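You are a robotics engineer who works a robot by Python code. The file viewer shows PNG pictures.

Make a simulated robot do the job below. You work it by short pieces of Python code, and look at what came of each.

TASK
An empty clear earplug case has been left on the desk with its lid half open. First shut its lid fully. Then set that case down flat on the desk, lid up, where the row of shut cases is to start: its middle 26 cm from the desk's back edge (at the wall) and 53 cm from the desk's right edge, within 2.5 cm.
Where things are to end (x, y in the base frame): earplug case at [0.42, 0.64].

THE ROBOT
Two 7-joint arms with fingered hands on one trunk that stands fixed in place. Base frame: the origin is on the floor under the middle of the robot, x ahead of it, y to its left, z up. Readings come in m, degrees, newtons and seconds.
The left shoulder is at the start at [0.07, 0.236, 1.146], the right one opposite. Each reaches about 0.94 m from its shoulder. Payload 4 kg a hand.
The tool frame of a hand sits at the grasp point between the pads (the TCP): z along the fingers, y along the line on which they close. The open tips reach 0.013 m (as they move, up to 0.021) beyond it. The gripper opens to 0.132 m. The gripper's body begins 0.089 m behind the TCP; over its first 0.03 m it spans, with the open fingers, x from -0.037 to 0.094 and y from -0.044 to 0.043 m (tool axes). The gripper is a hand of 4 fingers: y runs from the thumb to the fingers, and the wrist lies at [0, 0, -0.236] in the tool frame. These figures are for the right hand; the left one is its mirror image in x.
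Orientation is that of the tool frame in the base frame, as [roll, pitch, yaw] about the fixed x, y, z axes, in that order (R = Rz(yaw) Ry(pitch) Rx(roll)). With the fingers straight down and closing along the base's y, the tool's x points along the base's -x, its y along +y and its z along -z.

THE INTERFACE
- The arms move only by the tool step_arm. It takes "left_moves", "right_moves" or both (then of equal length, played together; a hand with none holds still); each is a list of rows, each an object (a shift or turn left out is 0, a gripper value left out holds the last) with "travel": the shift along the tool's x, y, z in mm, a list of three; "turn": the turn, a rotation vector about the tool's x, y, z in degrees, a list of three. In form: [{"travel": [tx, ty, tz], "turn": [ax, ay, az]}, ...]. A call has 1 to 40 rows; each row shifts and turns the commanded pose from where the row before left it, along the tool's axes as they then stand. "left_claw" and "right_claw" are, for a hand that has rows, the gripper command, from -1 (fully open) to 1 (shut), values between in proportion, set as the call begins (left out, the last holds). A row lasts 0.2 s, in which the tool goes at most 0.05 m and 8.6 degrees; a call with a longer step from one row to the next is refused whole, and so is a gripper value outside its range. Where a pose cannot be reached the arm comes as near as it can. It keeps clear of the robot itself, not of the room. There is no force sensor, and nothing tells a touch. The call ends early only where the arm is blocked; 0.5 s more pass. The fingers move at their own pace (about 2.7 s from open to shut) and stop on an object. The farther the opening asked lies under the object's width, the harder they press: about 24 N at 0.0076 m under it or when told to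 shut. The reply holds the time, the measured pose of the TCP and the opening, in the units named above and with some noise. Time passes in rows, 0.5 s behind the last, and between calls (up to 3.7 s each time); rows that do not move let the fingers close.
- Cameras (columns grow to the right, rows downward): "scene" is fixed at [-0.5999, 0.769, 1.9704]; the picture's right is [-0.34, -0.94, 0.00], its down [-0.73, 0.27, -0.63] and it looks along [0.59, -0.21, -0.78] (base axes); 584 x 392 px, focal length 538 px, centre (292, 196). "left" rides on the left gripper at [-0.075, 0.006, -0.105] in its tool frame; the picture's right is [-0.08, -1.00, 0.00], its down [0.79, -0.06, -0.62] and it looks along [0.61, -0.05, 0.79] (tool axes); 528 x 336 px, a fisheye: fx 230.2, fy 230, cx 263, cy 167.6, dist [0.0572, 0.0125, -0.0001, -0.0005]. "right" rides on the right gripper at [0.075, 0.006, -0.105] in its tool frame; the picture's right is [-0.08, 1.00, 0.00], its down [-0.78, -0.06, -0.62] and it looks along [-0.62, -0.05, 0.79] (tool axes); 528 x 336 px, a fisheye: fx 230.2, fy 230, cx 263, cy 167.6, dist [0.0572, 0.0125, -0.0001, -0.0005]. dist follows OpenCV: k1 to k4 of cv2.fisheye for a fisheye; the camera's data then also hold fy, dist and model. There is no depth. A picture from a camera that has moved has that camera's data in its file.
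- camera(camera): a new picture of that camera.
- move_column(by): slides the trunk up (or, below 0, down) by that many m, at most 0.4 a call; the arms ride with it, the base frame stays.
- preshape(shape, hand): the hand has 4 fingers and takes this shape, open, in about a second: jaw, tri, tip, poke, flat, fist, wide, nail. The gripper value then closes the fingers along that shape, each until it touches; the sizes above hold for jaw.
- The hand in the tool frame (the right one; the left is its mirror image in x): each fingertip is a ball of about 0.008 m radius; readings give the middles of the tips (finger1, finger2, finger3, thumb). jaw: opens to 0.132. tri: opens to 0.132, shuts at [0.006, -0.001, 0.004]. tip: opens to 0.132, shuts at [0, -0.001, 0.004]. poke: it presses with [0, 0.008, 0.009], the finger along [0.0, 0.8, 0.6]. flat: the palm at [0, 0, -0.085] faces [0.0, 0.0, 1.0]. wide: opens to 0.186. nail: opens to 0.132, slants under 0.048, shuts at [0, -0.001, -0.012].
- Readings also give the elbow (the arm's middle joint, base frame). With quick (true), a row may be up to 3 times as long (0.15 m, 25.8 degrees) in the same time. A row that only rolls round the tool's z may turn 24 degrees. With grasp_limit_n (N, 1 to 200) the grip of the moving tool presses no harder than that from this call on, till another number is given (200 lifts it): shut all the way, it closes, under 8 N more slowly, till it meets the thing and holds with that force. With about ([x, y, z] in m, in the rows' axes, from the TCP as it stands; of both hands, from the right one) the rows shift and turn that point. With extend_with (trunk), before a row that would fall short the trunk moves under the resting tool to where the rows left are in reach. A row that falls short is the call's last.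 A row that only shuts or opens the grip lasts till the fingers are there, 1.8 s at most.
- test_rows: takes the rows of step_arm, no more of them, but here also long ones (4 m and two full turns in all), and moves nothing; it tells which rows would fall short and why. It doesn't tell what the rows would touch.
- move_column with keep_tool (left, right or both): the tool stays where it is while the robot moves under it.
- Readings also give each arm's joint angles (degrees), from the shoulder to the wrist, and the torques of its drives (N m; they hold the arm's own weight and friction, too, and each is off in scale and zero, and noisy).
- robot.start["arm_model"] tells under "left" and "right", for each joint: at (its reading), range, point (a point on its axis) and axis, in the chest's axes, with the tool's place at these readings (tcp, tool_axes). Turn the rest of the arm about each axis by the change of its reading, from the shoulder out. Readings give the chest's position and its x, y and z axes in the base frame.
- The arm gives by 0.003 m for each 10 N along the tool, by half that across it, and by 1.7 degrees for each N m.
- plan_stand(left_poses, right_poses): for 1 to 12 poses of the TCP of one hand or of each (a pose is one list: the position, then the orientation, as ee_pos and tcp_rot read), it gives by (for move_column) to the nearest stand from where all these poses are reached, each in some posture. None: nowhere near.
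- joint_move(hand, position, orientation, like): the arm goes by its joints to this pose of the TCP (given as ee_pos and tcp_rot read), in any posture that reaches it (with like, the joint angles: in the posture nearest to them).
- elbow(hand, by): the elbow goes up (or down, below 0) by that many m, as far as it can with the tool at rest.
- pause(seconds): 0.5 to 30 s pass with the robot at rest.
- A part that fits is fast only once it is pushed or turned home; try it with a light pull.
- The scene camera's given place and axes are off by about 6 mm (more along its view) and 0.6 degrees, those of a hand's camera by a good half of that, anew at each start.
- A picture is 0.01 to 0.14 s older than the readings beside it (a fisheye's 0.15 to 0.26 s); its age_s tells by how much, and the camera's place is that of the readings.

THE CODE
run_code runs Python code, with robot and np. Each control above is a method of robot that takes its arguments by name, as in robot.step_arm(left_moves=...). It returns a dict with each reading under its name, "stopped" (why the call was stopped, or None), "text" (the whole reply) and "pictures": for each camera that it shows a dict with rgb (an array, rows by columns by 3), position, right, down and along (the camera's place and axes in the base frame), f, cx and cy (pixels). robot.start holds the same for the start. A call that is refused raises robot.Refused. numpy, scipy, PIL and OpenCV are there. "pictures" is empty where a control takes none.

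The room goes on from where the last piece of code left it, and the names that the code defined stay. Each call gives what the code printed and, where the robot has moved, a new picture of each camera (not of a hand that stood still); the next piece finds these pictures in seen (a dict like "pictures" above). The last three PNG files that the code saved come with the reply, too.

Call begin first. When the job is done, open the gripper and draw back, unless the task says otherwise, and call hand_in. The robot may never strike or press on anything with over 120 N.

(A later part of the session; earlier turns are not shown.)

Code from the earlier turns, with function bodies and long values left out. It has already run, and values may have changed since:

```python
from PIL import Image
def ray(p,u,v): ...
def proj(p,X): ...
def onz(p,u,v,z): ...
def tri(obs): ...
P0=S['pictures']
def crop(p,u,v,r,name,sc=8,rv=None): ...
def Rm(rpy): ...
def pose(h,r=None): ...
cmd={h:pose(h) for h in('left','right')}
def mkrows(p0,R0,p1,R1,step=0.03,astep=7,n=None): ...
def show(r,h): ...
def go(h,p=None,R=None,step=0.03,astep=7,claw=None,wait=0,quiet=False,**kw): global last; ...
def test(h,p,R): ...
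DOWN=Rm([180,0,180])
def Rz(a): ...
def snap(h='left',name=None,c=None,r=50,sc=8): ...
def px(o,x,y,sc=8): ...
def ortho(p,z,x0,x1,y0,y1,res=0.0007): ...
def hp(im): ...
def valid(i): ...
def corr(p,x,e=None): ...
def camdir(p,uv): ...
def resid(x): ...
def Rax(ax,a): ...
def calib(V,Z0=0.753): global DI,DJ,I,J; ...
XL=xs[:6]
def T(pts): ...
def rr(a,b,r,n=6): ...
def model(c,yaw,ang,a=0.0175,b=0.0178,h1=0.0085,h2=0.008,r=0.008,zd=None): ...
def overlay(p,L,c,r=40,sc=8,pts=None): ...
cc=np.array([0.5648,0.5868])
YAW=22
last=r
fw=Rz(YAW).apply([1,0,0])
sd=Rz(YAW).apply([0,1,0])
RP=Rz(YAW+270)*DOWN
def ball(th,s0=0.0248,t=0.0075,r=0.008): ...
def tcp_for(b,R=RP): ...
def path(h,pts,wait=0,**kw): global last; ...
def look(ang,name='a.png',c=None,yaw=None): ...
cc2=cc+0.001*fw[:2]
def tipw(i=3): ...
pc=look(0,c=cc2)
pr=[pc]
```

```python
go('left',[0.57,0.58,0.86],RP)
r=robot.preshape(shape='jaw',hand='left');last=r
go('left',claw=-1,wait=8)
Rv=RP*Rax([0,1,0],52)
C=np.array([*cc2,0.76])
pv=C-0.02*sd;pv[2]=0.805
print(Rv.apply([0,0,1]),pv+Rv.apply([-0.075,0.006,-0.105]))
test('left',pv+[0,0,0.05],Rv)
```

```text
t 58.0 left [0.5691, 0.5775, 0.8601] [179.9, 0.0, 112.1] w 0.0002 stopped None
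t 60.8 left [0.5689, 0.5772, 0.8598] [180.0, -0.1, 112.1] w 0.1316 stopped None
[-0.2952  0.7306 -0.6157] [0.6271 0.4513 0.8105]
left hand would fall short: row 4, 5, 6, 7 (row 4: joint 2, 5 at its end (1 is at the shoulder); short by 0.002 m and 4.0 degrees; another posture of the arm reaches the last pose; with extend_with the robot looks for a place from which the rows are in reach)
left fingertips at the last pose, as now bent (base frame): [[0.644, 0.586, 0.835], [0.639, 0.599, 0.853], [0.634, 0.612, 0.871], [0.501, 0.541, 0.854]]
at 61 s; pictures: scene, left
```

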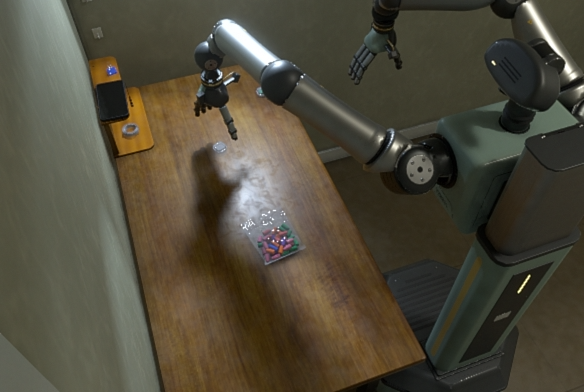

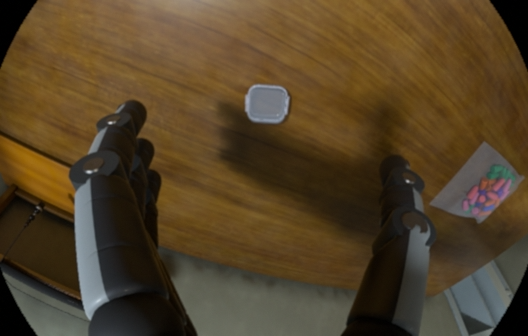

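```python
W=[corr(snap(),XL)]
RG=Rz(YAW+180)*DOWN
go('left',[0.565,0.587,0.84],RG,astep=8,wait=3)
W.append(corr(snap(),XL))
r=robot.preshape(shape='tri',hand='left');last=r
r=go('left',claw=-1,wait=6);print(r['left_fingertips'])
for c in (0.1,0.3,0.5):
    r=go('left',claw=c,wait=8);print(c,r['left_fingertips'])
ims=[overlay(q,model(cc2,YAW,0,h1=0.008,h2=0.007),[*cc2,0.76],35,9) for q in W]
Image.fromarray(np.hstack(ims)).save('a.png')
```

```text
t 63.9 left [0.5638, 0.5855, 0.8409] [-180.0, -0.1, 22.0] w 0.1316 stopped None
t 66.4 left [0.5638, 0.5855, 0.8409] [-180.0, -0.1, 22.1] w 0.1315 stopped None
[[-0.0232, 0.0739, 0.005], [-0.0001, 0.0742, 0.0048], [0.0231, 0.101, -0.0105], [-0.0001, -0.0766, 0.0031]]
t 70.0 left [0.5638, 0.5855, 0.8409] [-180.0, -0.1, 22.1] w 0.0596 stopped None
0.1 [[-0.0226, 0.0369, 0.0056], [-0.0001, 0.0378, 0.0055], [0.0233, 0.099, -0.0088], [-0.0001, -0.0403, 0.0037]]
t 72.6 left [0.5638, 0.5855, 0.8409] [-180.0, -0.1, 22.1] w 0.0455 stopped None
0.3 [[-0.0232, 0.0306, 0.0047], [-0.0005, 0.0308, 0.0053], [0.0233, 0.1023, -0.0122], [0.0001, -0.0325, 0.0035]]
t 75.0 left [0.5638, 0.5855, 0.8409] [-180.0, -0.1, 22.1] w 0.0325 stopped None
0.5 [[-0.0236, 0.0234, 0.0055], [0.0001, 0.0238, 0.0049], [0.0226, 0.1029, -0.0116], [0.0001, -0.0259, 0.0042]]
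at 75 s; pictures: scene, left, a.png
```

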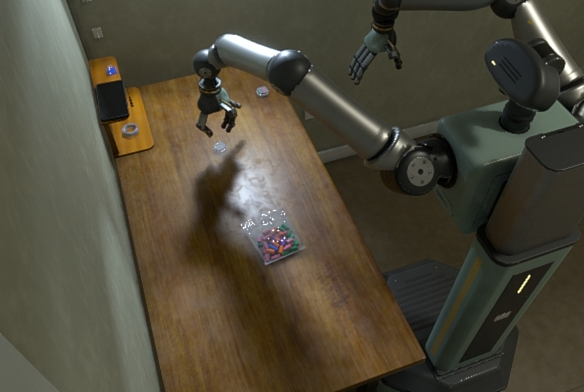

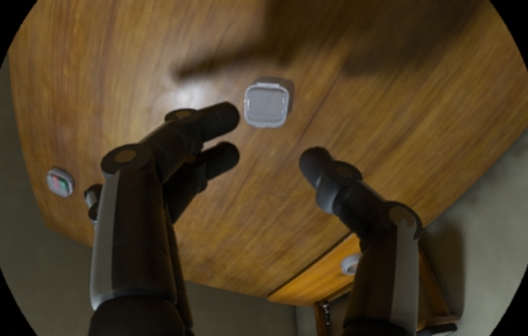

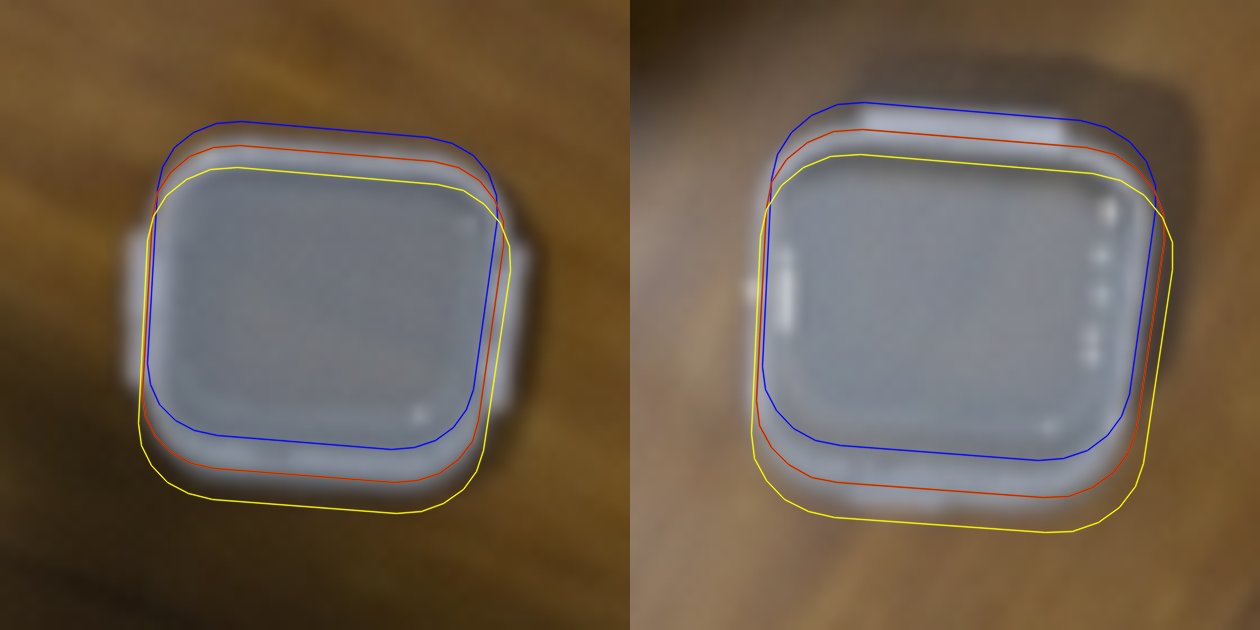

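```python
r=robot.preshape(shape='tip',hand='left');last=r
r=go('left',claw=0.15,wait=12);print(r['left_fingertips'])
RG=Rz(201)*DOWN
g=np.array([0.5660,0.5870,0.7662])
g=g-RG.apply([0,-0.001,0])
go('left',g+[0,0,0.025],RG,step=0.015,wait=2)
print(g,last['left_fingertips'])
pc=look(0,c=cc2,yaw=21)
```

```text
t 80.3 left [0.5638, 0.5855, 0.8409] [-180.0, -0.1, 22.1] w 0.0558 stopped None
[[-0.0234, 0.0982, -0.008], [0.0, 0.0354, 0.0054], [0.0234, 0.1019, -0.0116], [0.0005, -0.0383, 0.004]]
t 81.8 left [0.566, 0.5852, 0.7909] [-179.9, 0.3, 21.1] w 0.0558 stopped None
[0.5664 0.5861 0.7662] [[-0.0234, 0.0982, -0.008], [0.0, 0.0354, 0.0054], [0.0234, 0.1019, -0.0116], [0.0005, -0.0383, 0.004]]
at 82 s; pictures: scene, left, a.png
```

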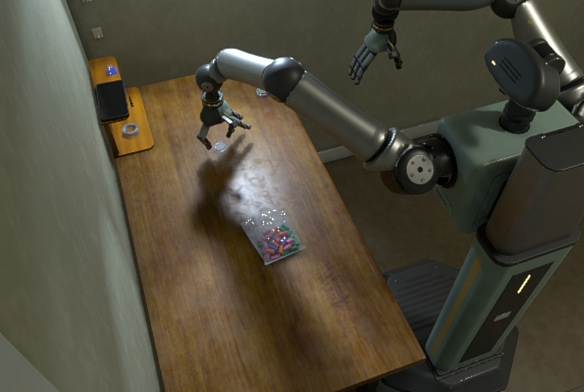

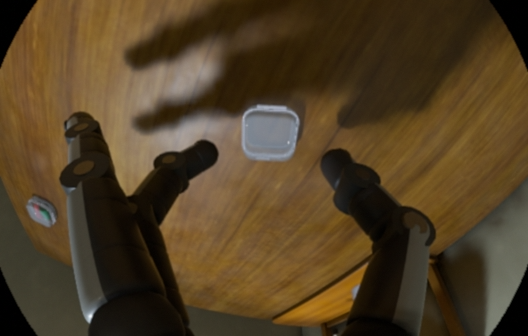

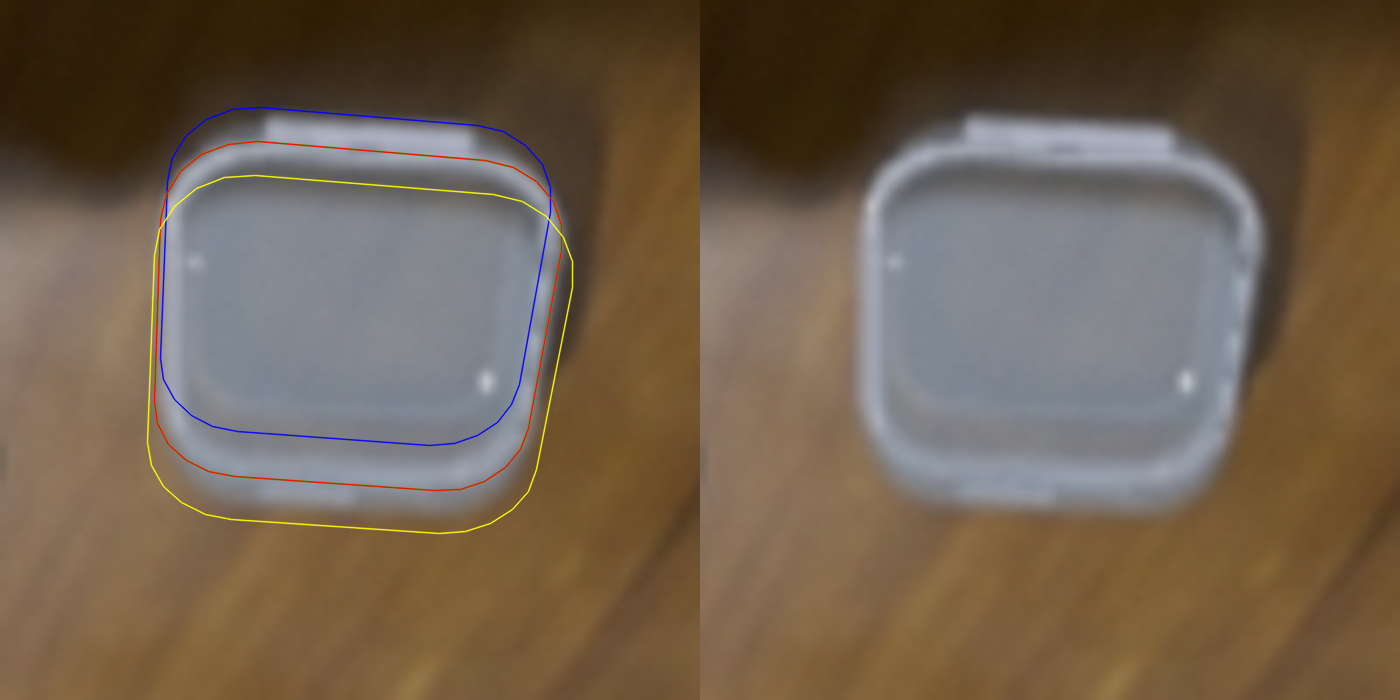

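```python
RG=Rz(200)*DOWN
g=np.array([0.5663,0.5866,0.7660])
go('left',g,RG,step=0.005,wait=2)
print(last['left_joint torques'],last['left_fingertips'])
r=go('left',claw=1,wait=15,grasp_limit_n=5)
print(r['left_joint torques'],r['left_fingertips'])
pc=look(0,c=cc2,yaw=20)
```

```text
t 83.5 left [0.5655, 0.5862, 0.7663] [-179.5, 0.1, 20.0] w 0.0558 stopped None
[18.6, 9.04, 3.74, -5.95, -0.03, -0.04, -0.02] [[-0.0234, 0.0982, -0.008], [0.0, 0.0354, 0.0054], [0.0234, 0.1019, -0.0116], [0.0005, -0.0383, 0.004]]
t 88.1 left [0.565, 0.5857, 0.7659] [-179.5, 0.1, 20.0] w 0.0317 stopped None
[18.0, 9.5, 3.99, -6.06, 0.03, 0.03, -0.03] [[-0.0237, 0.083, 0.0007], [-0.0007, 0.0225, 0.0046], [0.0225, 0.0818, 0.0011], [0.0004, -0.0269, 0.0031]]
at 88 s; pictures: scene, left, a.png
```

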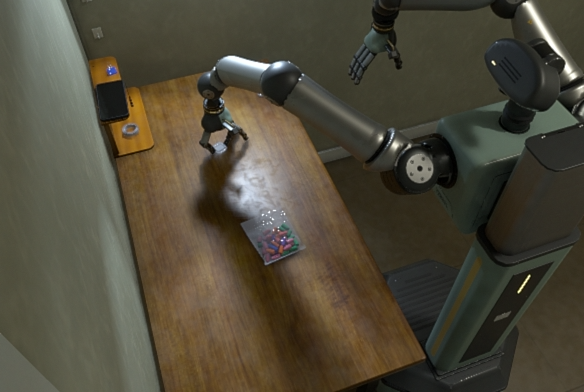

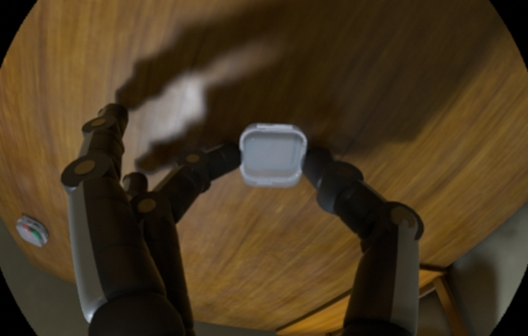

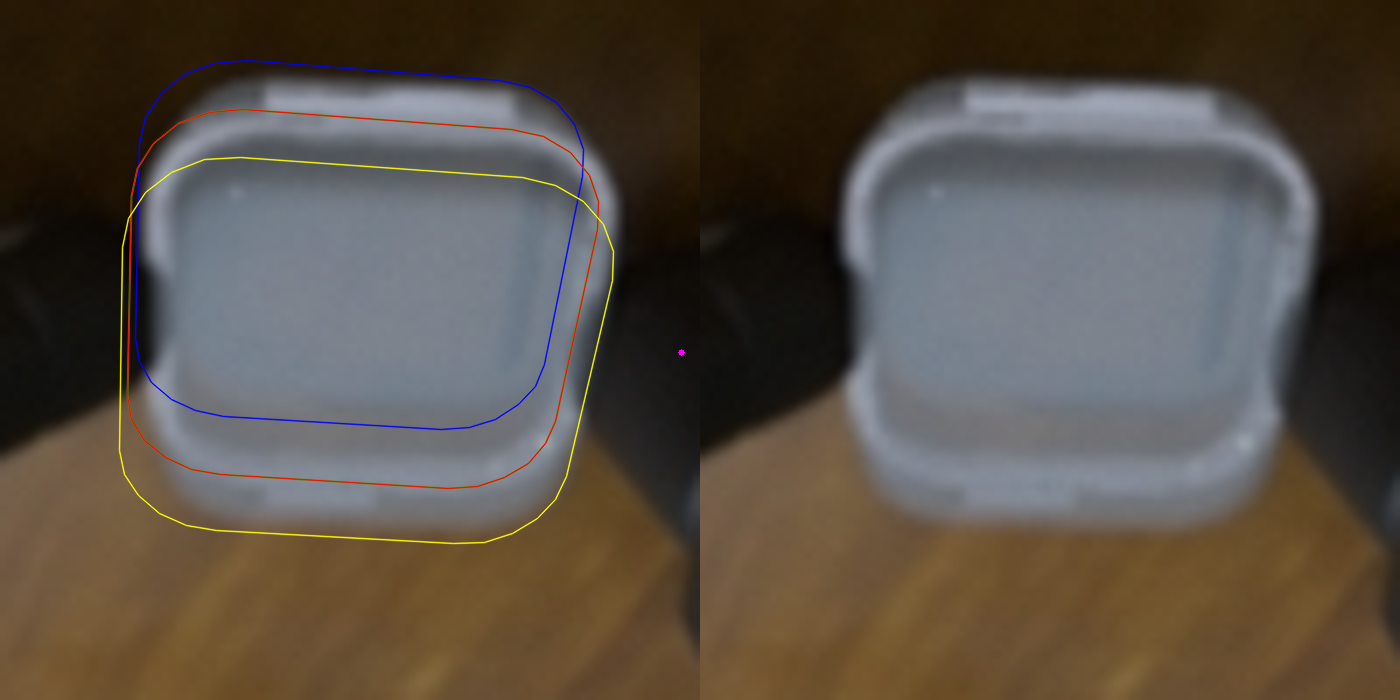

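```python
pg=pc
go('left',g+[0,0,0.04],step=0.006,wait=2)
p=snap();crop(p,273,155,50,'a.png',7)
Q=np.array([0.46,0.43,0.87])
test('left',Q,Rz(90)*DOWN)
RR=Rax([1,0,0],90)*DOWN
pR=Q+np.array([0.055,-0.06,-0.011])
cmd['right']=pose('right')
test('right',pR+[0,-0.1,0.03],RR)
print(robot.plan_stand(left_poses=[list(Q)+list((Rz(90)*DOWN).as_euler('xyz',degrees=True))],right_poses=[list(pR)+list(RR.as_euler('xyz',degrees=True))]))
```

```text
t 90.0 left [0.5637, 0.5861, 0.8057] [-179.5, 0.1, 20.0] w 0.0315 stopped None
every row is in reach
left fingertips at the last pose, as now bent (base frame): [[0.375, 0.452, 0.869], [0.436, 0.429, 0.865], [0.376, 0.406, 0.869], [0.485, 0.429, 0.867]]
every row is in reach
right fingertips at the last pose, as now bent (base frame): [[0.489, 0.273, 0.964], [0.512, 0.273, 0.964], [0.535, 0.273, 0.964], [0.513, 0.272, 0.815]]
{'stopped': None, 'text': 'by: -0.2', 'by': -0.2, 'pictures': {}}
at 90 s; pictures: scene, left, a.png
```

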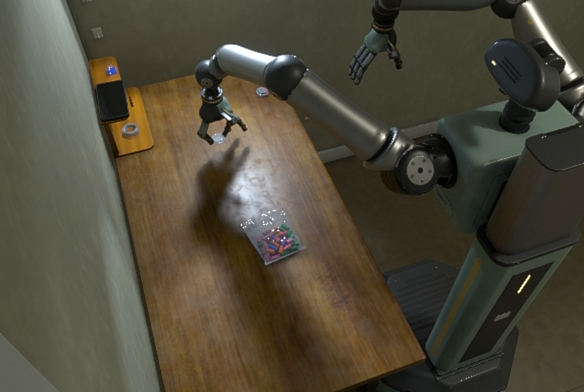

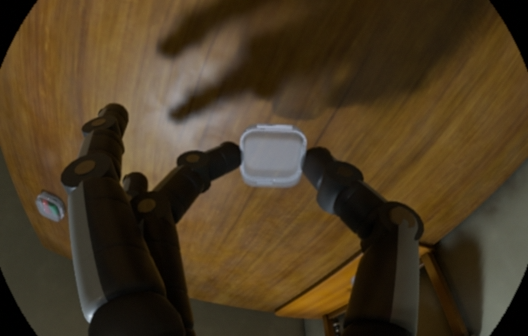

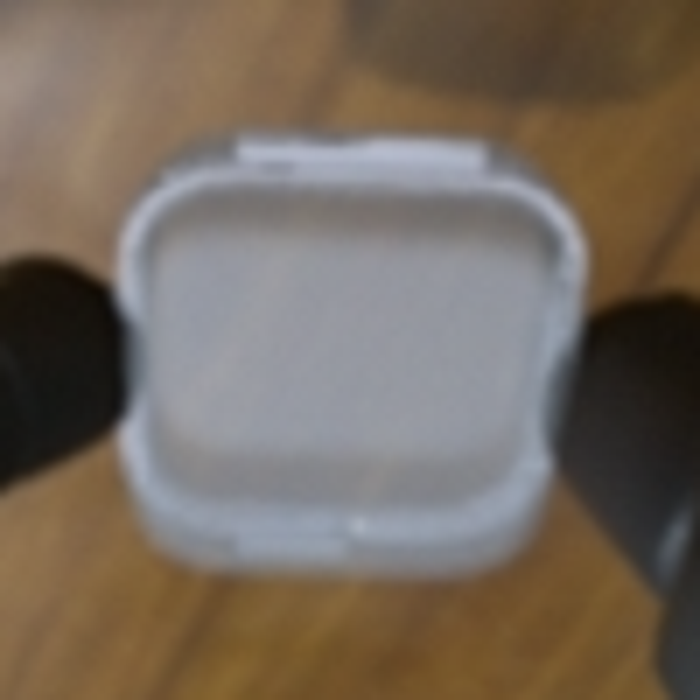

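```python
r=robot.preshape(shape='fist',hand='right');last=r
go('right',pR+[0,-0.1,0.03],RR,wait=1)
print(last['right_joint angles'],last['right_elbow'],last['right_fingertips'])
go('left',[0.54,0.56,0.87],step=0.015)
go('left',Q,Rz(90)*DOWN,step=0.015,astep=6,wait=2)
test('right',pR,RR)
p=snap('right','a.png',c=Q-[0,0,0.005],r=40,sc=10)
```

```text
t 95.2 right [0.5138, 0.2668, 0.8899] [90.0, 0.2, 180.0] w 0.0 stopped None
[71.3, 17.2, -90.4, 92.1, 0.5, 15.2, 70.9] [0.3946, -0.3065, 0.932] [[0.0225, -0.0405, -0.0989], [-0.0001, -0.003, 0.0056], [-0.0235, -0.0399, -0.103], [0.0, -0.0118, 0.0003]]
t 96.7 left [0.5362, 0.5572, 0.8697] [-179.5, 0.0, 20.0] w 0.0315 stopped None
t 101.0 left [0.4575, 0.4294, 0.8703] [-179.9, 0.0, -90.1] w 0.0323 stopped None
every row is in reach
right fingertips at the last pose, as now bent (base frame): [[0.49, 0.269, 0.82], [0.513, 0.374, 0.857], [0.536, 0.266, 0.82], [0.513, 0.368, 0.848]]
a.png origin 196 -8 scale 10
at 101 s; pictures: scene, right, left, a.png
```

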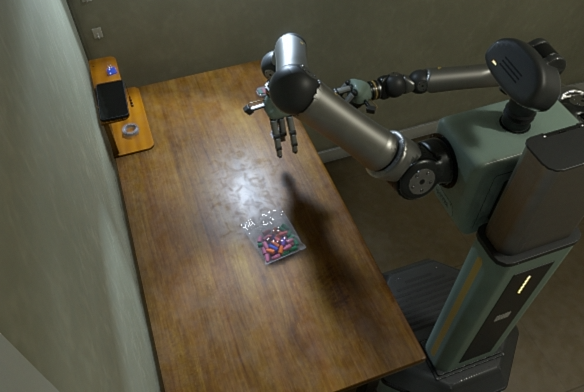

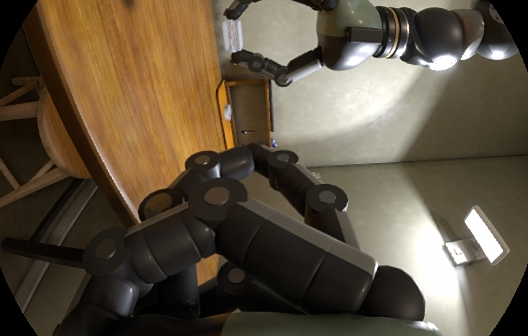

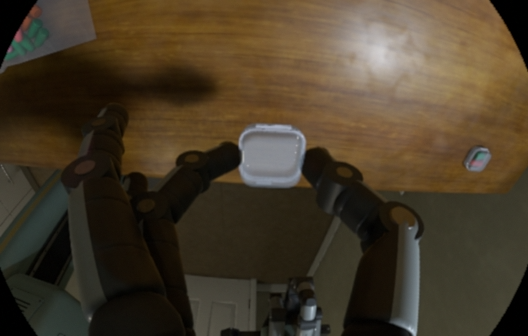

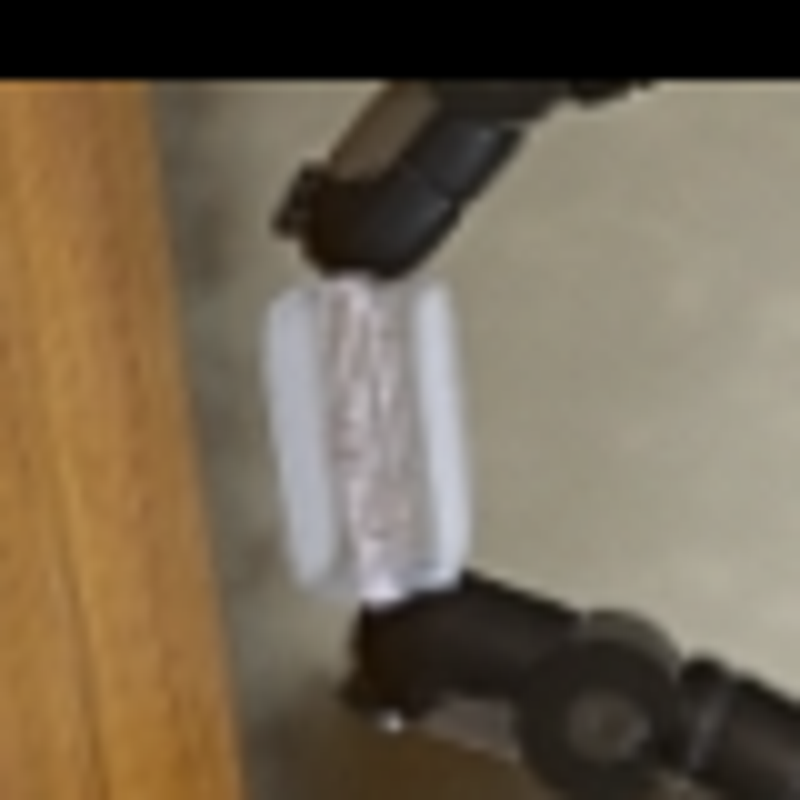

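```python
go('right',Q+np.array([0.048,-0.05,-0.011]),RR,step=0.015,wait=3)
def rsnap(name,r=45,sc=10):
    p=snap('right');tp,tR=pose('left');u,v=proj(p,tp+tR.apply([0,-0.002,0.005]))[0].astype(int)
    print(u,v,np.linalg.norm(tp-p['position']),p['position'],tp)
    im=Image.fromarray(p['rgb']).crop((u-r,v-r,u+r,v+r)).resize((2*r*sc,2*r*sc),Image.LANCZOS).rotate(90);im.save(name);return p
p=rsnap('a.png')
```

```text
t 103.3 right [0.5045, 0.3794, 0.8575] [90.0, 0.2, -179.9] w 0.0 stopped None
268 56 0.15763571930244746 [0.4301 0.2742 0.8639] [0.4575 0.4293 0.8704]
at 103 s; pictures: scene, right, a.png
```

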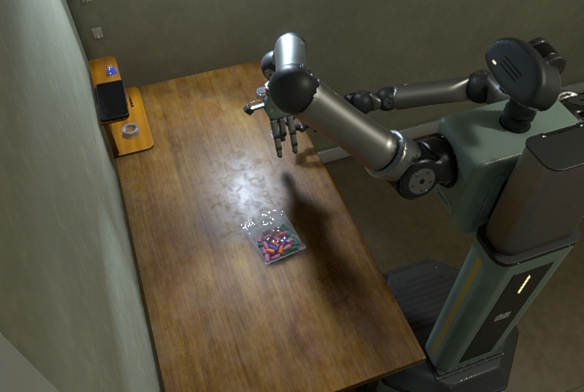

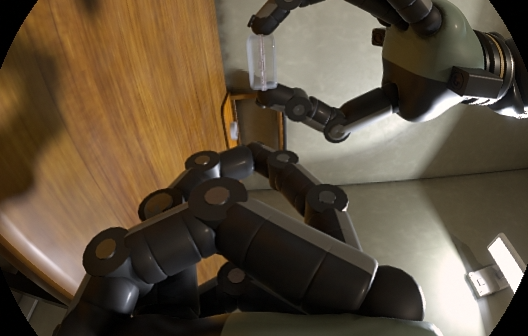

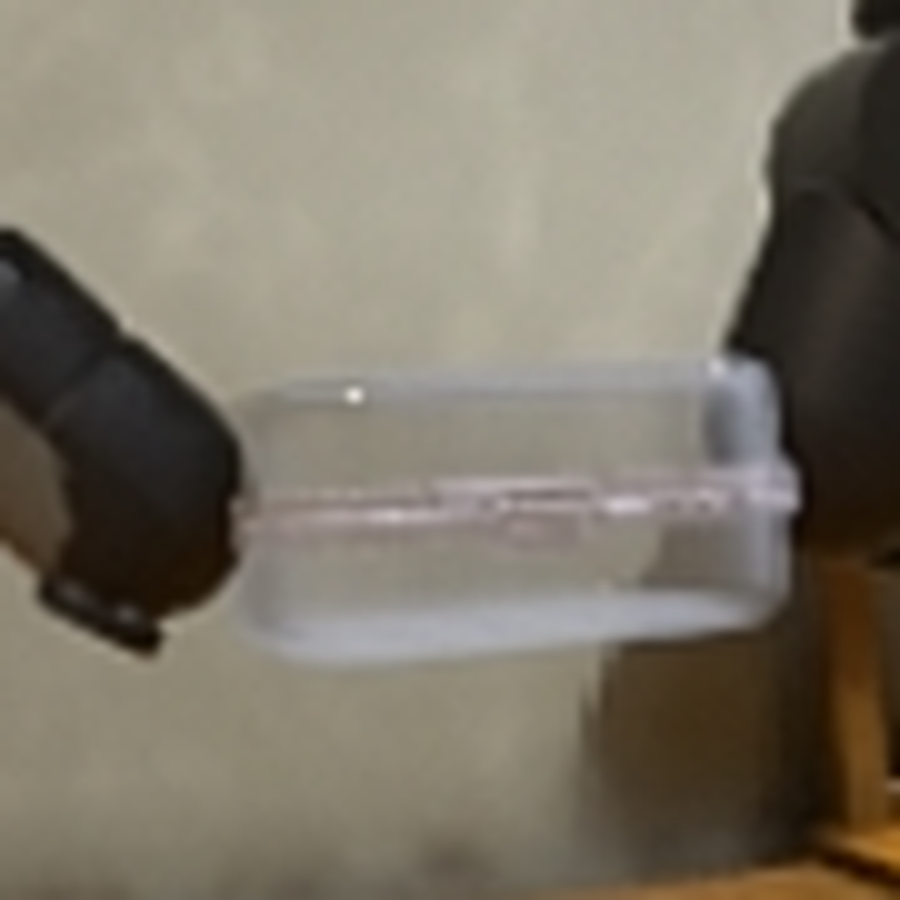

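```python
go('left',Q,Rz(125)*DOWN,astep=6,wait=3)
p=rsnap('a.png')
go('right',cmd['right'][0]+[0,0,0.006],wait=3)
p=rsnap('b.png')
```

```text
t 105.2 left [0.4579, 0.4284, 0.8686] [180.0, 0.1, -55.2] w 0.0323 stopped None
265 56 0.15673573300303922 [0.4302 0.2742 0.864 ] [0.4579 0.4284 0.8686]
t 106.1 right [0.5064, 0.3786, 0.8658] [90.0, 0.3, -179.9] w 0.0 stopped None
257 55 0.1567756996476176 [0.4313 0.2738 0.8695] [0.4579 0.4283 0.8686]
at 106 s; pictures: scene, right, left, a.png, b.png
```

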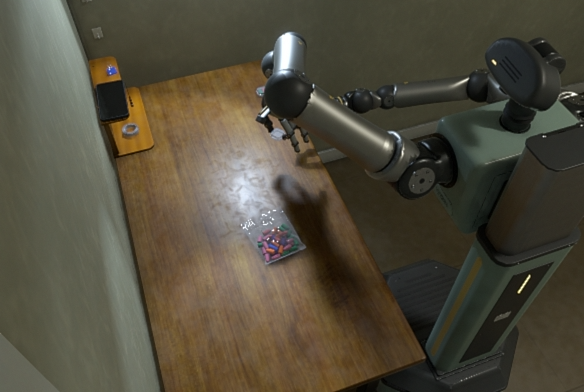

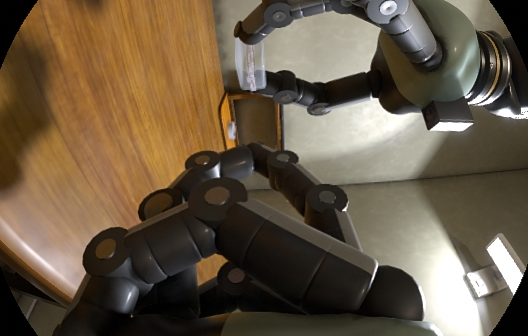

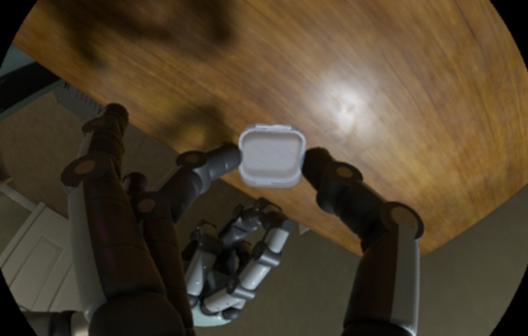

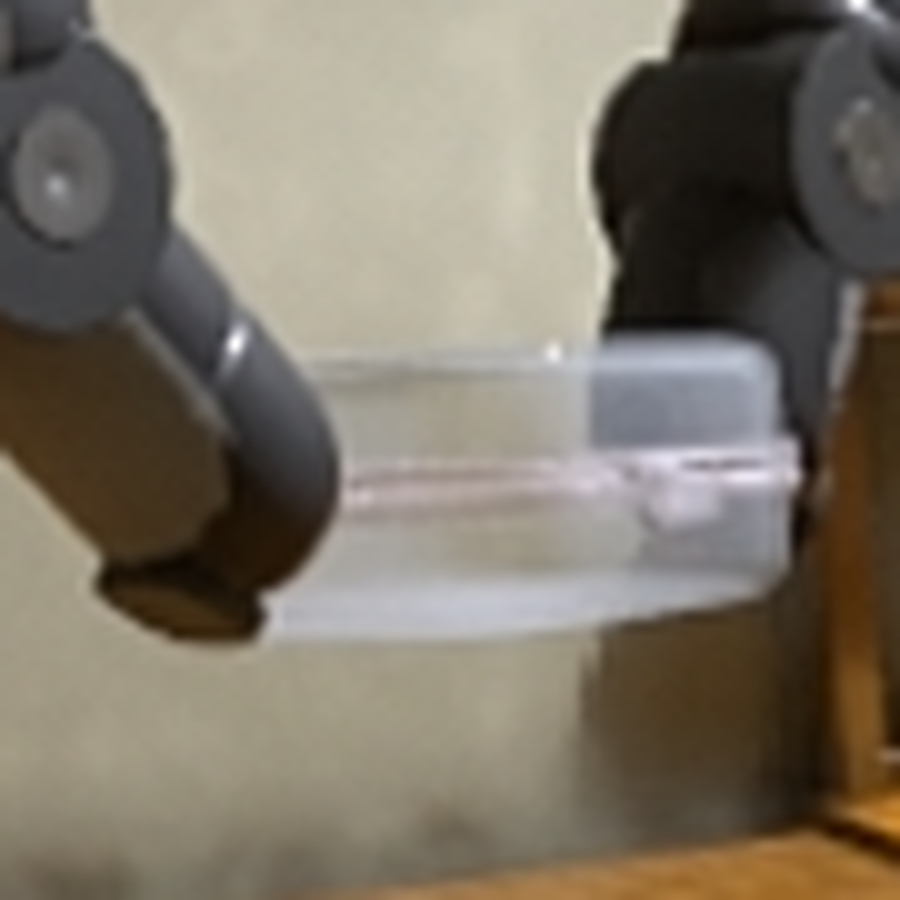

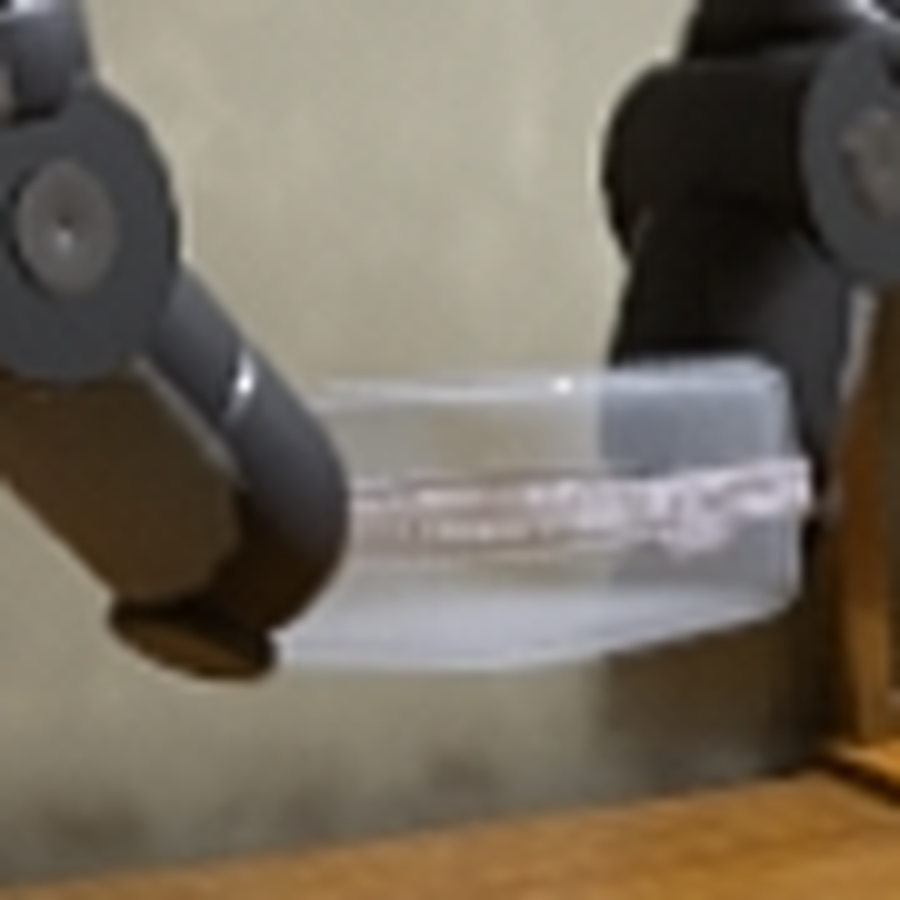

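```python
go('right',Q+np.array([0.052,-0.08,-0.016]),RR,step=0.015)
go('left',Q,Rz(60)*DOWN,astep=6)
test('left',Q,Rz(-7)*DOWN)
print(last['left_joint angles'])
```

```text
t 107.2 right [0.5092, 0.3481, 0.8533] [90.0, 0.3, 180.0] w 0.0 stopped None
t 109.8 left [0.458, 0.4294, 0.8698] [179.9, 0.0, -120.1] w 0.0323 stopped None
every row is in reach
left fingertips at the last pose, as now bent (base frame): [[0.491, 0.508, 0.869], [0.461, 0.45, 0.865], [0.445, 0.513, 0.869], [0.455, 0.403, 0.867]]
[-17.9, 134.4, 10.1, 111.3, -60.3, 33.4, -78.3]
at 110 s; pictures: scene, right, left
```

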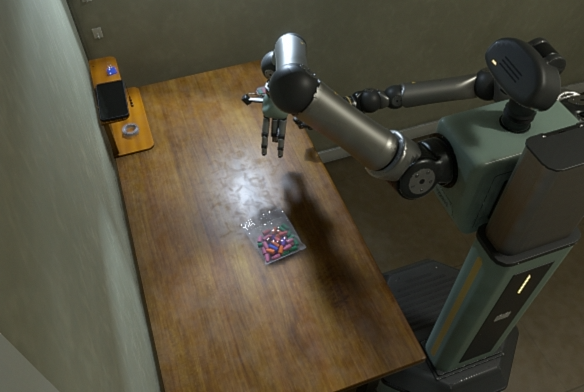

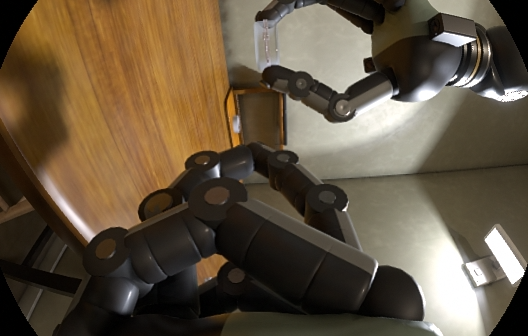

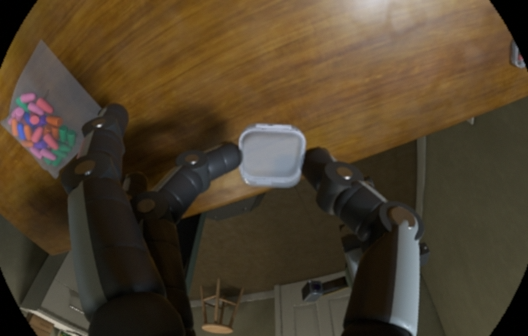

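```python
p=rsnap('c.png')
go('left',Q,Rz(-7)*DOWN,astep=6,wait=1)
go('right',Q+np.array([0.054,-0.04,-0.014]),RR,step=0.01,wait=3)
p=rsnap('a.png')
go('right',Q+np.array([0.054,-0.04,-0.022]),RR,step=0.01,wait=3)
p=rsnap('b.png')
```

```text
271 42 0.18741547428107425 [0.4354 0.2436 0.8602] [0.458  0.4294 0.8698]
t 112.6 left [0.4584, 0.4278, 0.8693] [179.8, -0.2, 172.9] w 0.0312 stopped None
t 114.4 right [0.5105, 0.3878, 0.8561] [90.0, 0.3, -179.9] w 0.0 stopped None
267 47 0.1466258503811657 [0.436  0.2831 0.8631] [0.4583 0.4279 0.869 ]
t 115.3 right [0.5114, 0.3886, 0.8482] [90.0, 0.3, -179.9] w 0.0 stopped None
280 46 0.1470713092346702 [0.4365 0.2831 0.8553] [0.4583 0.4279 0.869 ]
at 115 s; pictures: scene, right, left, c.png, a.png, b.png
```

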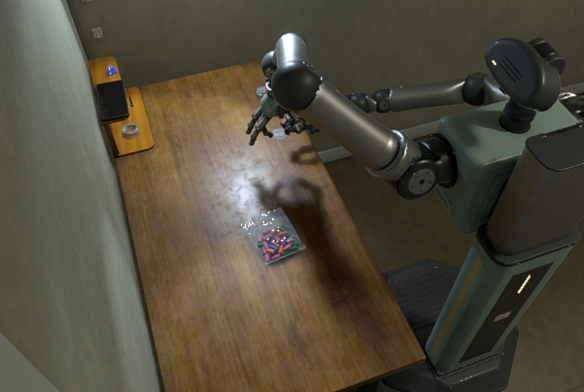

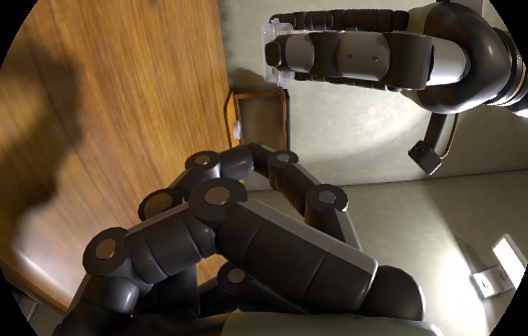

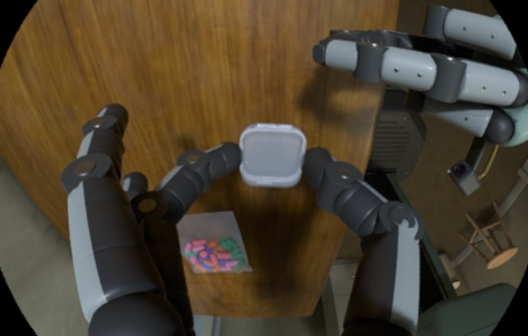

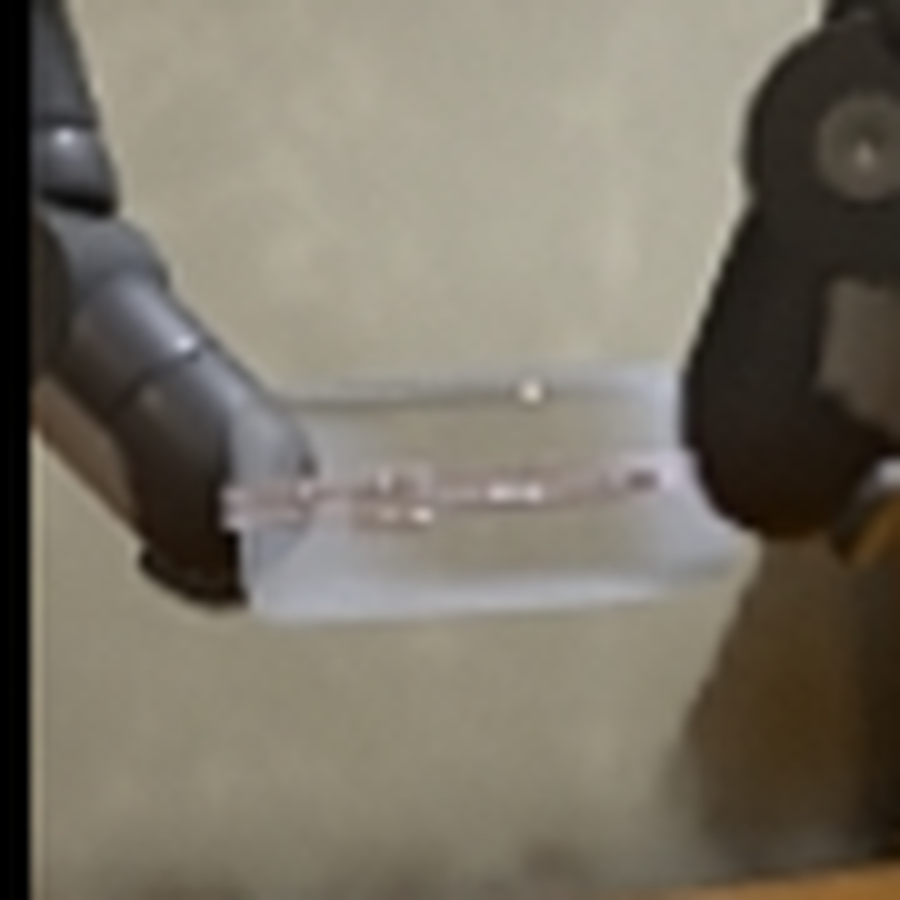

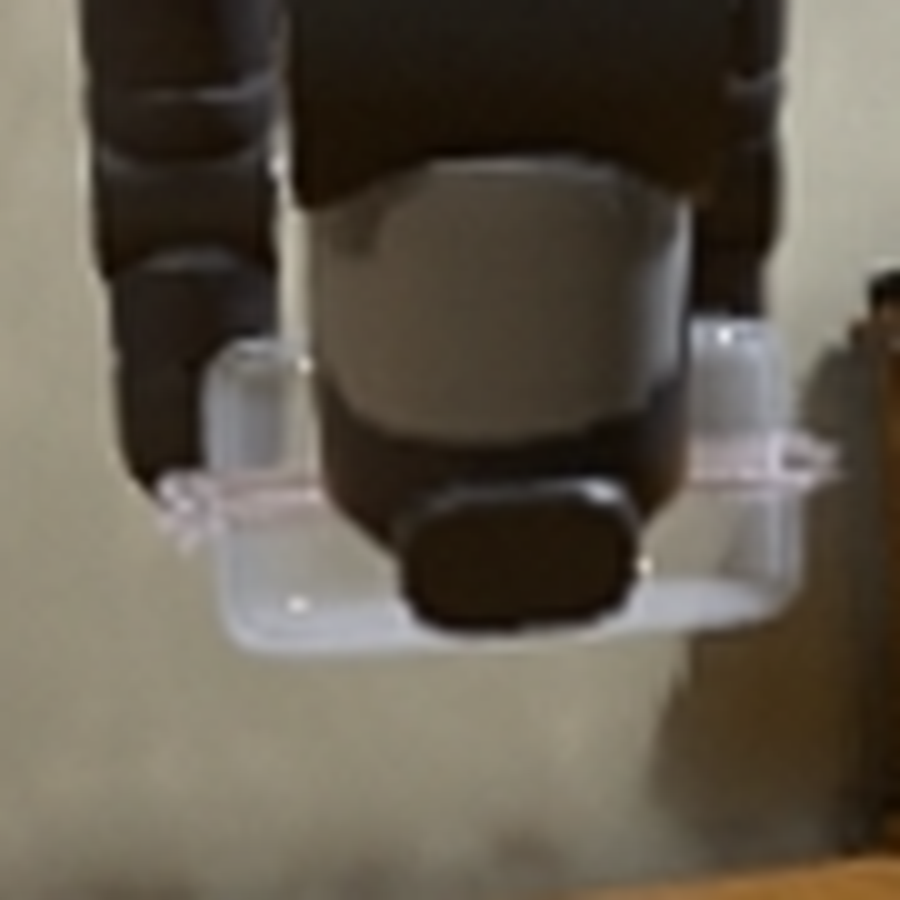

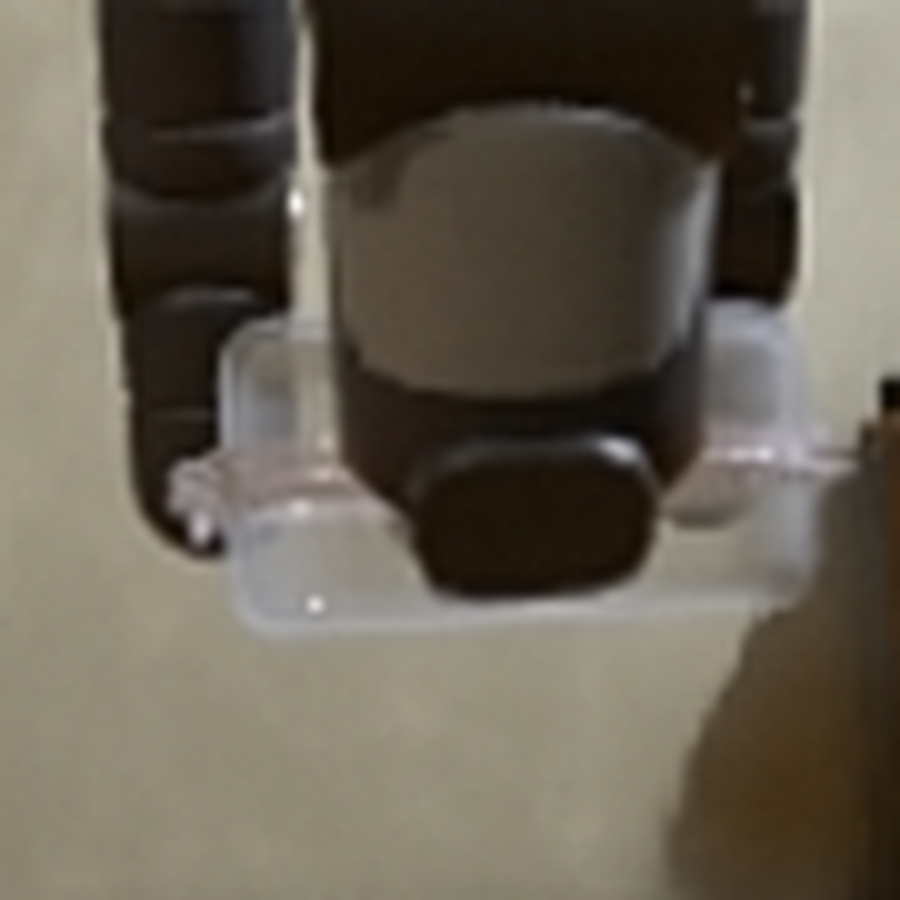

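```python
go('right',[0.50,0.18,0.90],RR,step=0.025)
RS=Rz(90)*DOWN
TG=np.array([0.42,0.64,0.7660])-RS.apply([0,-0.002,0])
go('left',[TG[0],TG[1],0.85],RS,step=0.015,astep=6)
go('left',TG+[0,0,0.012],RS,step=0.01,wait=3)
p=snap();crop(p,273,155,50,'a.png',7)
print(TG,last['left_joint torques'])
print('desk edges',[onz(P0['scene'],u/3,v/3,0.7517) for u,v in[(806,177),(420,262),(349,490),(492,1170),(1277,1072)]])
```

```text
t 117.6 right [0.497, 0.1778, 0.9003] [90.0, 0.2, 180.0] w 0.0 stopped None
t 121.4 left [0.4155, 0.6386, 0.8526] [-179.7, 0.3, -89.8] w 0.0312 stopped None
t 123.7 left [0.4148, 0.6387, 0.7779] [-179.8, 0.3, -89.9] w 0.0312 stopped None
[0.418 0.64  0.766] [10.86, 18.04, 7.17, -3.81, -0.06, -0.05, -0.05]
desk edges [array([0.9461, 0.2935, 0.7517]), array([0.9495, 0.7616, 0.7517]), array([0.6205, 0.8924, 0.7517]), array([-0.1096,  0.8962,  0.7517]), array([-0.2447,  0.3061,  0.7517])]
at 124 s; pictures: scene, right, left, a.png
```

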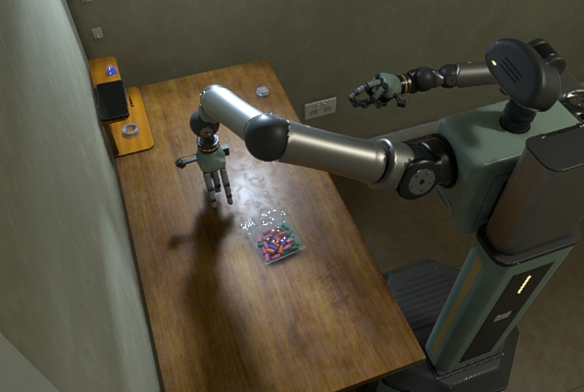

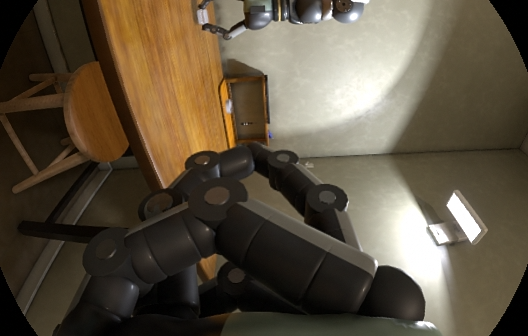

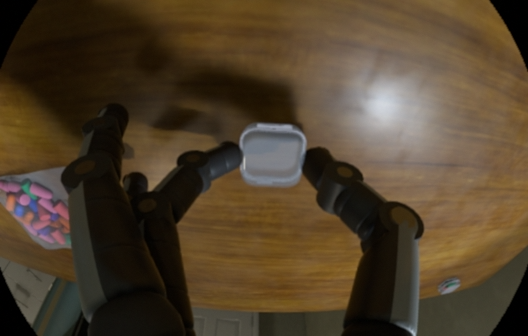

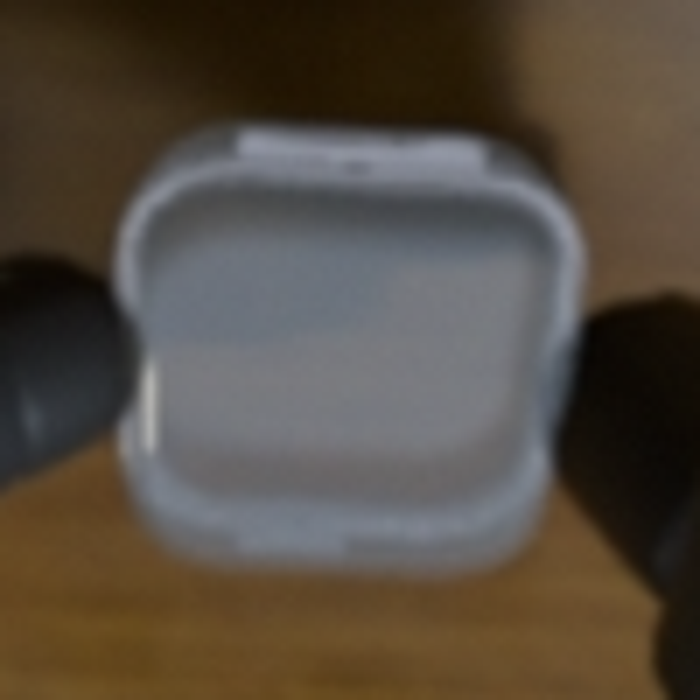

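```python
TG2=TG+[0.003,0.0012,0]
go('left',TG2+[0,0,0.004],step=0.003,wait=1);print(last['left_joint torques'])
for dz in(0.001,-0.0003,-0.0012):
    go('left',TG2+[0,0,dz],step=0.0015,wait=1);print(dz,last['left_joint torques'])
```

```text
t 124.8 left [0.4189, 0.6408, 0.7717] [-179.8, 0.3, -89.9] w 0.0312 stopped None
[10.16, 18.63, 7.31, -3.88, 0.01, -0.05, 0.01]
t 125.7 left [0.4198, 0.6401, 0.7659] [-179.8, 0.3, -89.9] w 0.0312 stopped None
0.001 [10.21, 17.76, 7.44, -4.02, 0.03, 0.02, -0.06]
t 126.2 left [0.4181, 0.6401, 0.765] [-179.8, 0.3, -89.9] w 0.0312 stopped None
-0.0003 [10.37, 17.31, 6.75, -3.69, -0.02, -0.05, -0.02]
t 126.7 left [0.418, 0.6401, 0.765] [-179.8, 0.3, -89.9] w 0.0312 stopped None
-0.0012 [10.03, 17.62, 6.62, -3.51, -0.08, -0.02, -0.04]
at 127 s; pictures: scene, left
```

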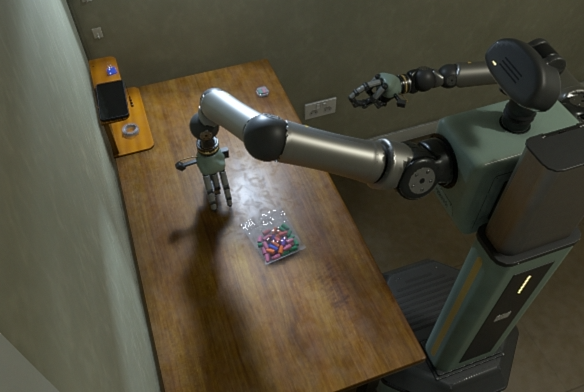

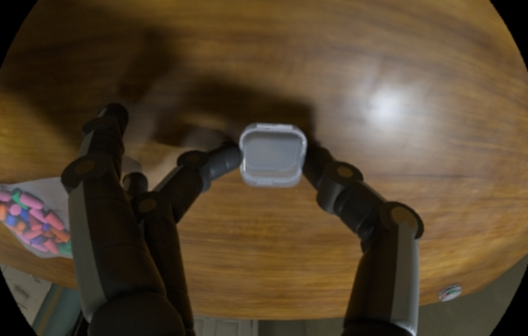

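```python
go('left',TG2+[0,0,-0.0004],wait=0)
r=go('left',claw=0.1,wait=10);print(r['left_fingertips'])
go('left',TG2+[0,0,0.04],step=0.006,wait=3)
F=[corr(snap(),XL)]
go('left',TG2+[0,0.03,0.07],Rz(130)*DOWN,wait=3)
F.append(corr(snap(),XL))
ims=[overlay(q,model([0.42,0.64],-90,0,h1=0.008,h2=0.007),[0.42,0.64,0.76],40,8) for q in F]
Image.fromarray(np.hstack(ims)).save('a.png')
```

```text
t 127.0 left [0.418, 0.6401, 0.765] [-179.8, 0.3, -89.9] w 0.0312 stopped None
t 130.4 left [0.418, 0.6401, 0.7645] [-179.8, 0.3, -89.9] w 0.0594 stopped None
[[-0.0228, 0.1021, -0.0121], [-0.0001, 0.0379, 0.0049], [0.0234, 0.1019, -0.0122], [0.0006, -0.0395, 0.0027]]
t 132.5 left [0.4178, 0.64, 0.8055] [-179.8, 0.3, -89.9] w 0.0594 stopped None
t 134.4 left [0.4193, 0.6698, 0.8353] [-179.9, 0.2, -49.8] w 0.0594 stopped None
at 134 s; pictures: scene, left, a.png
```

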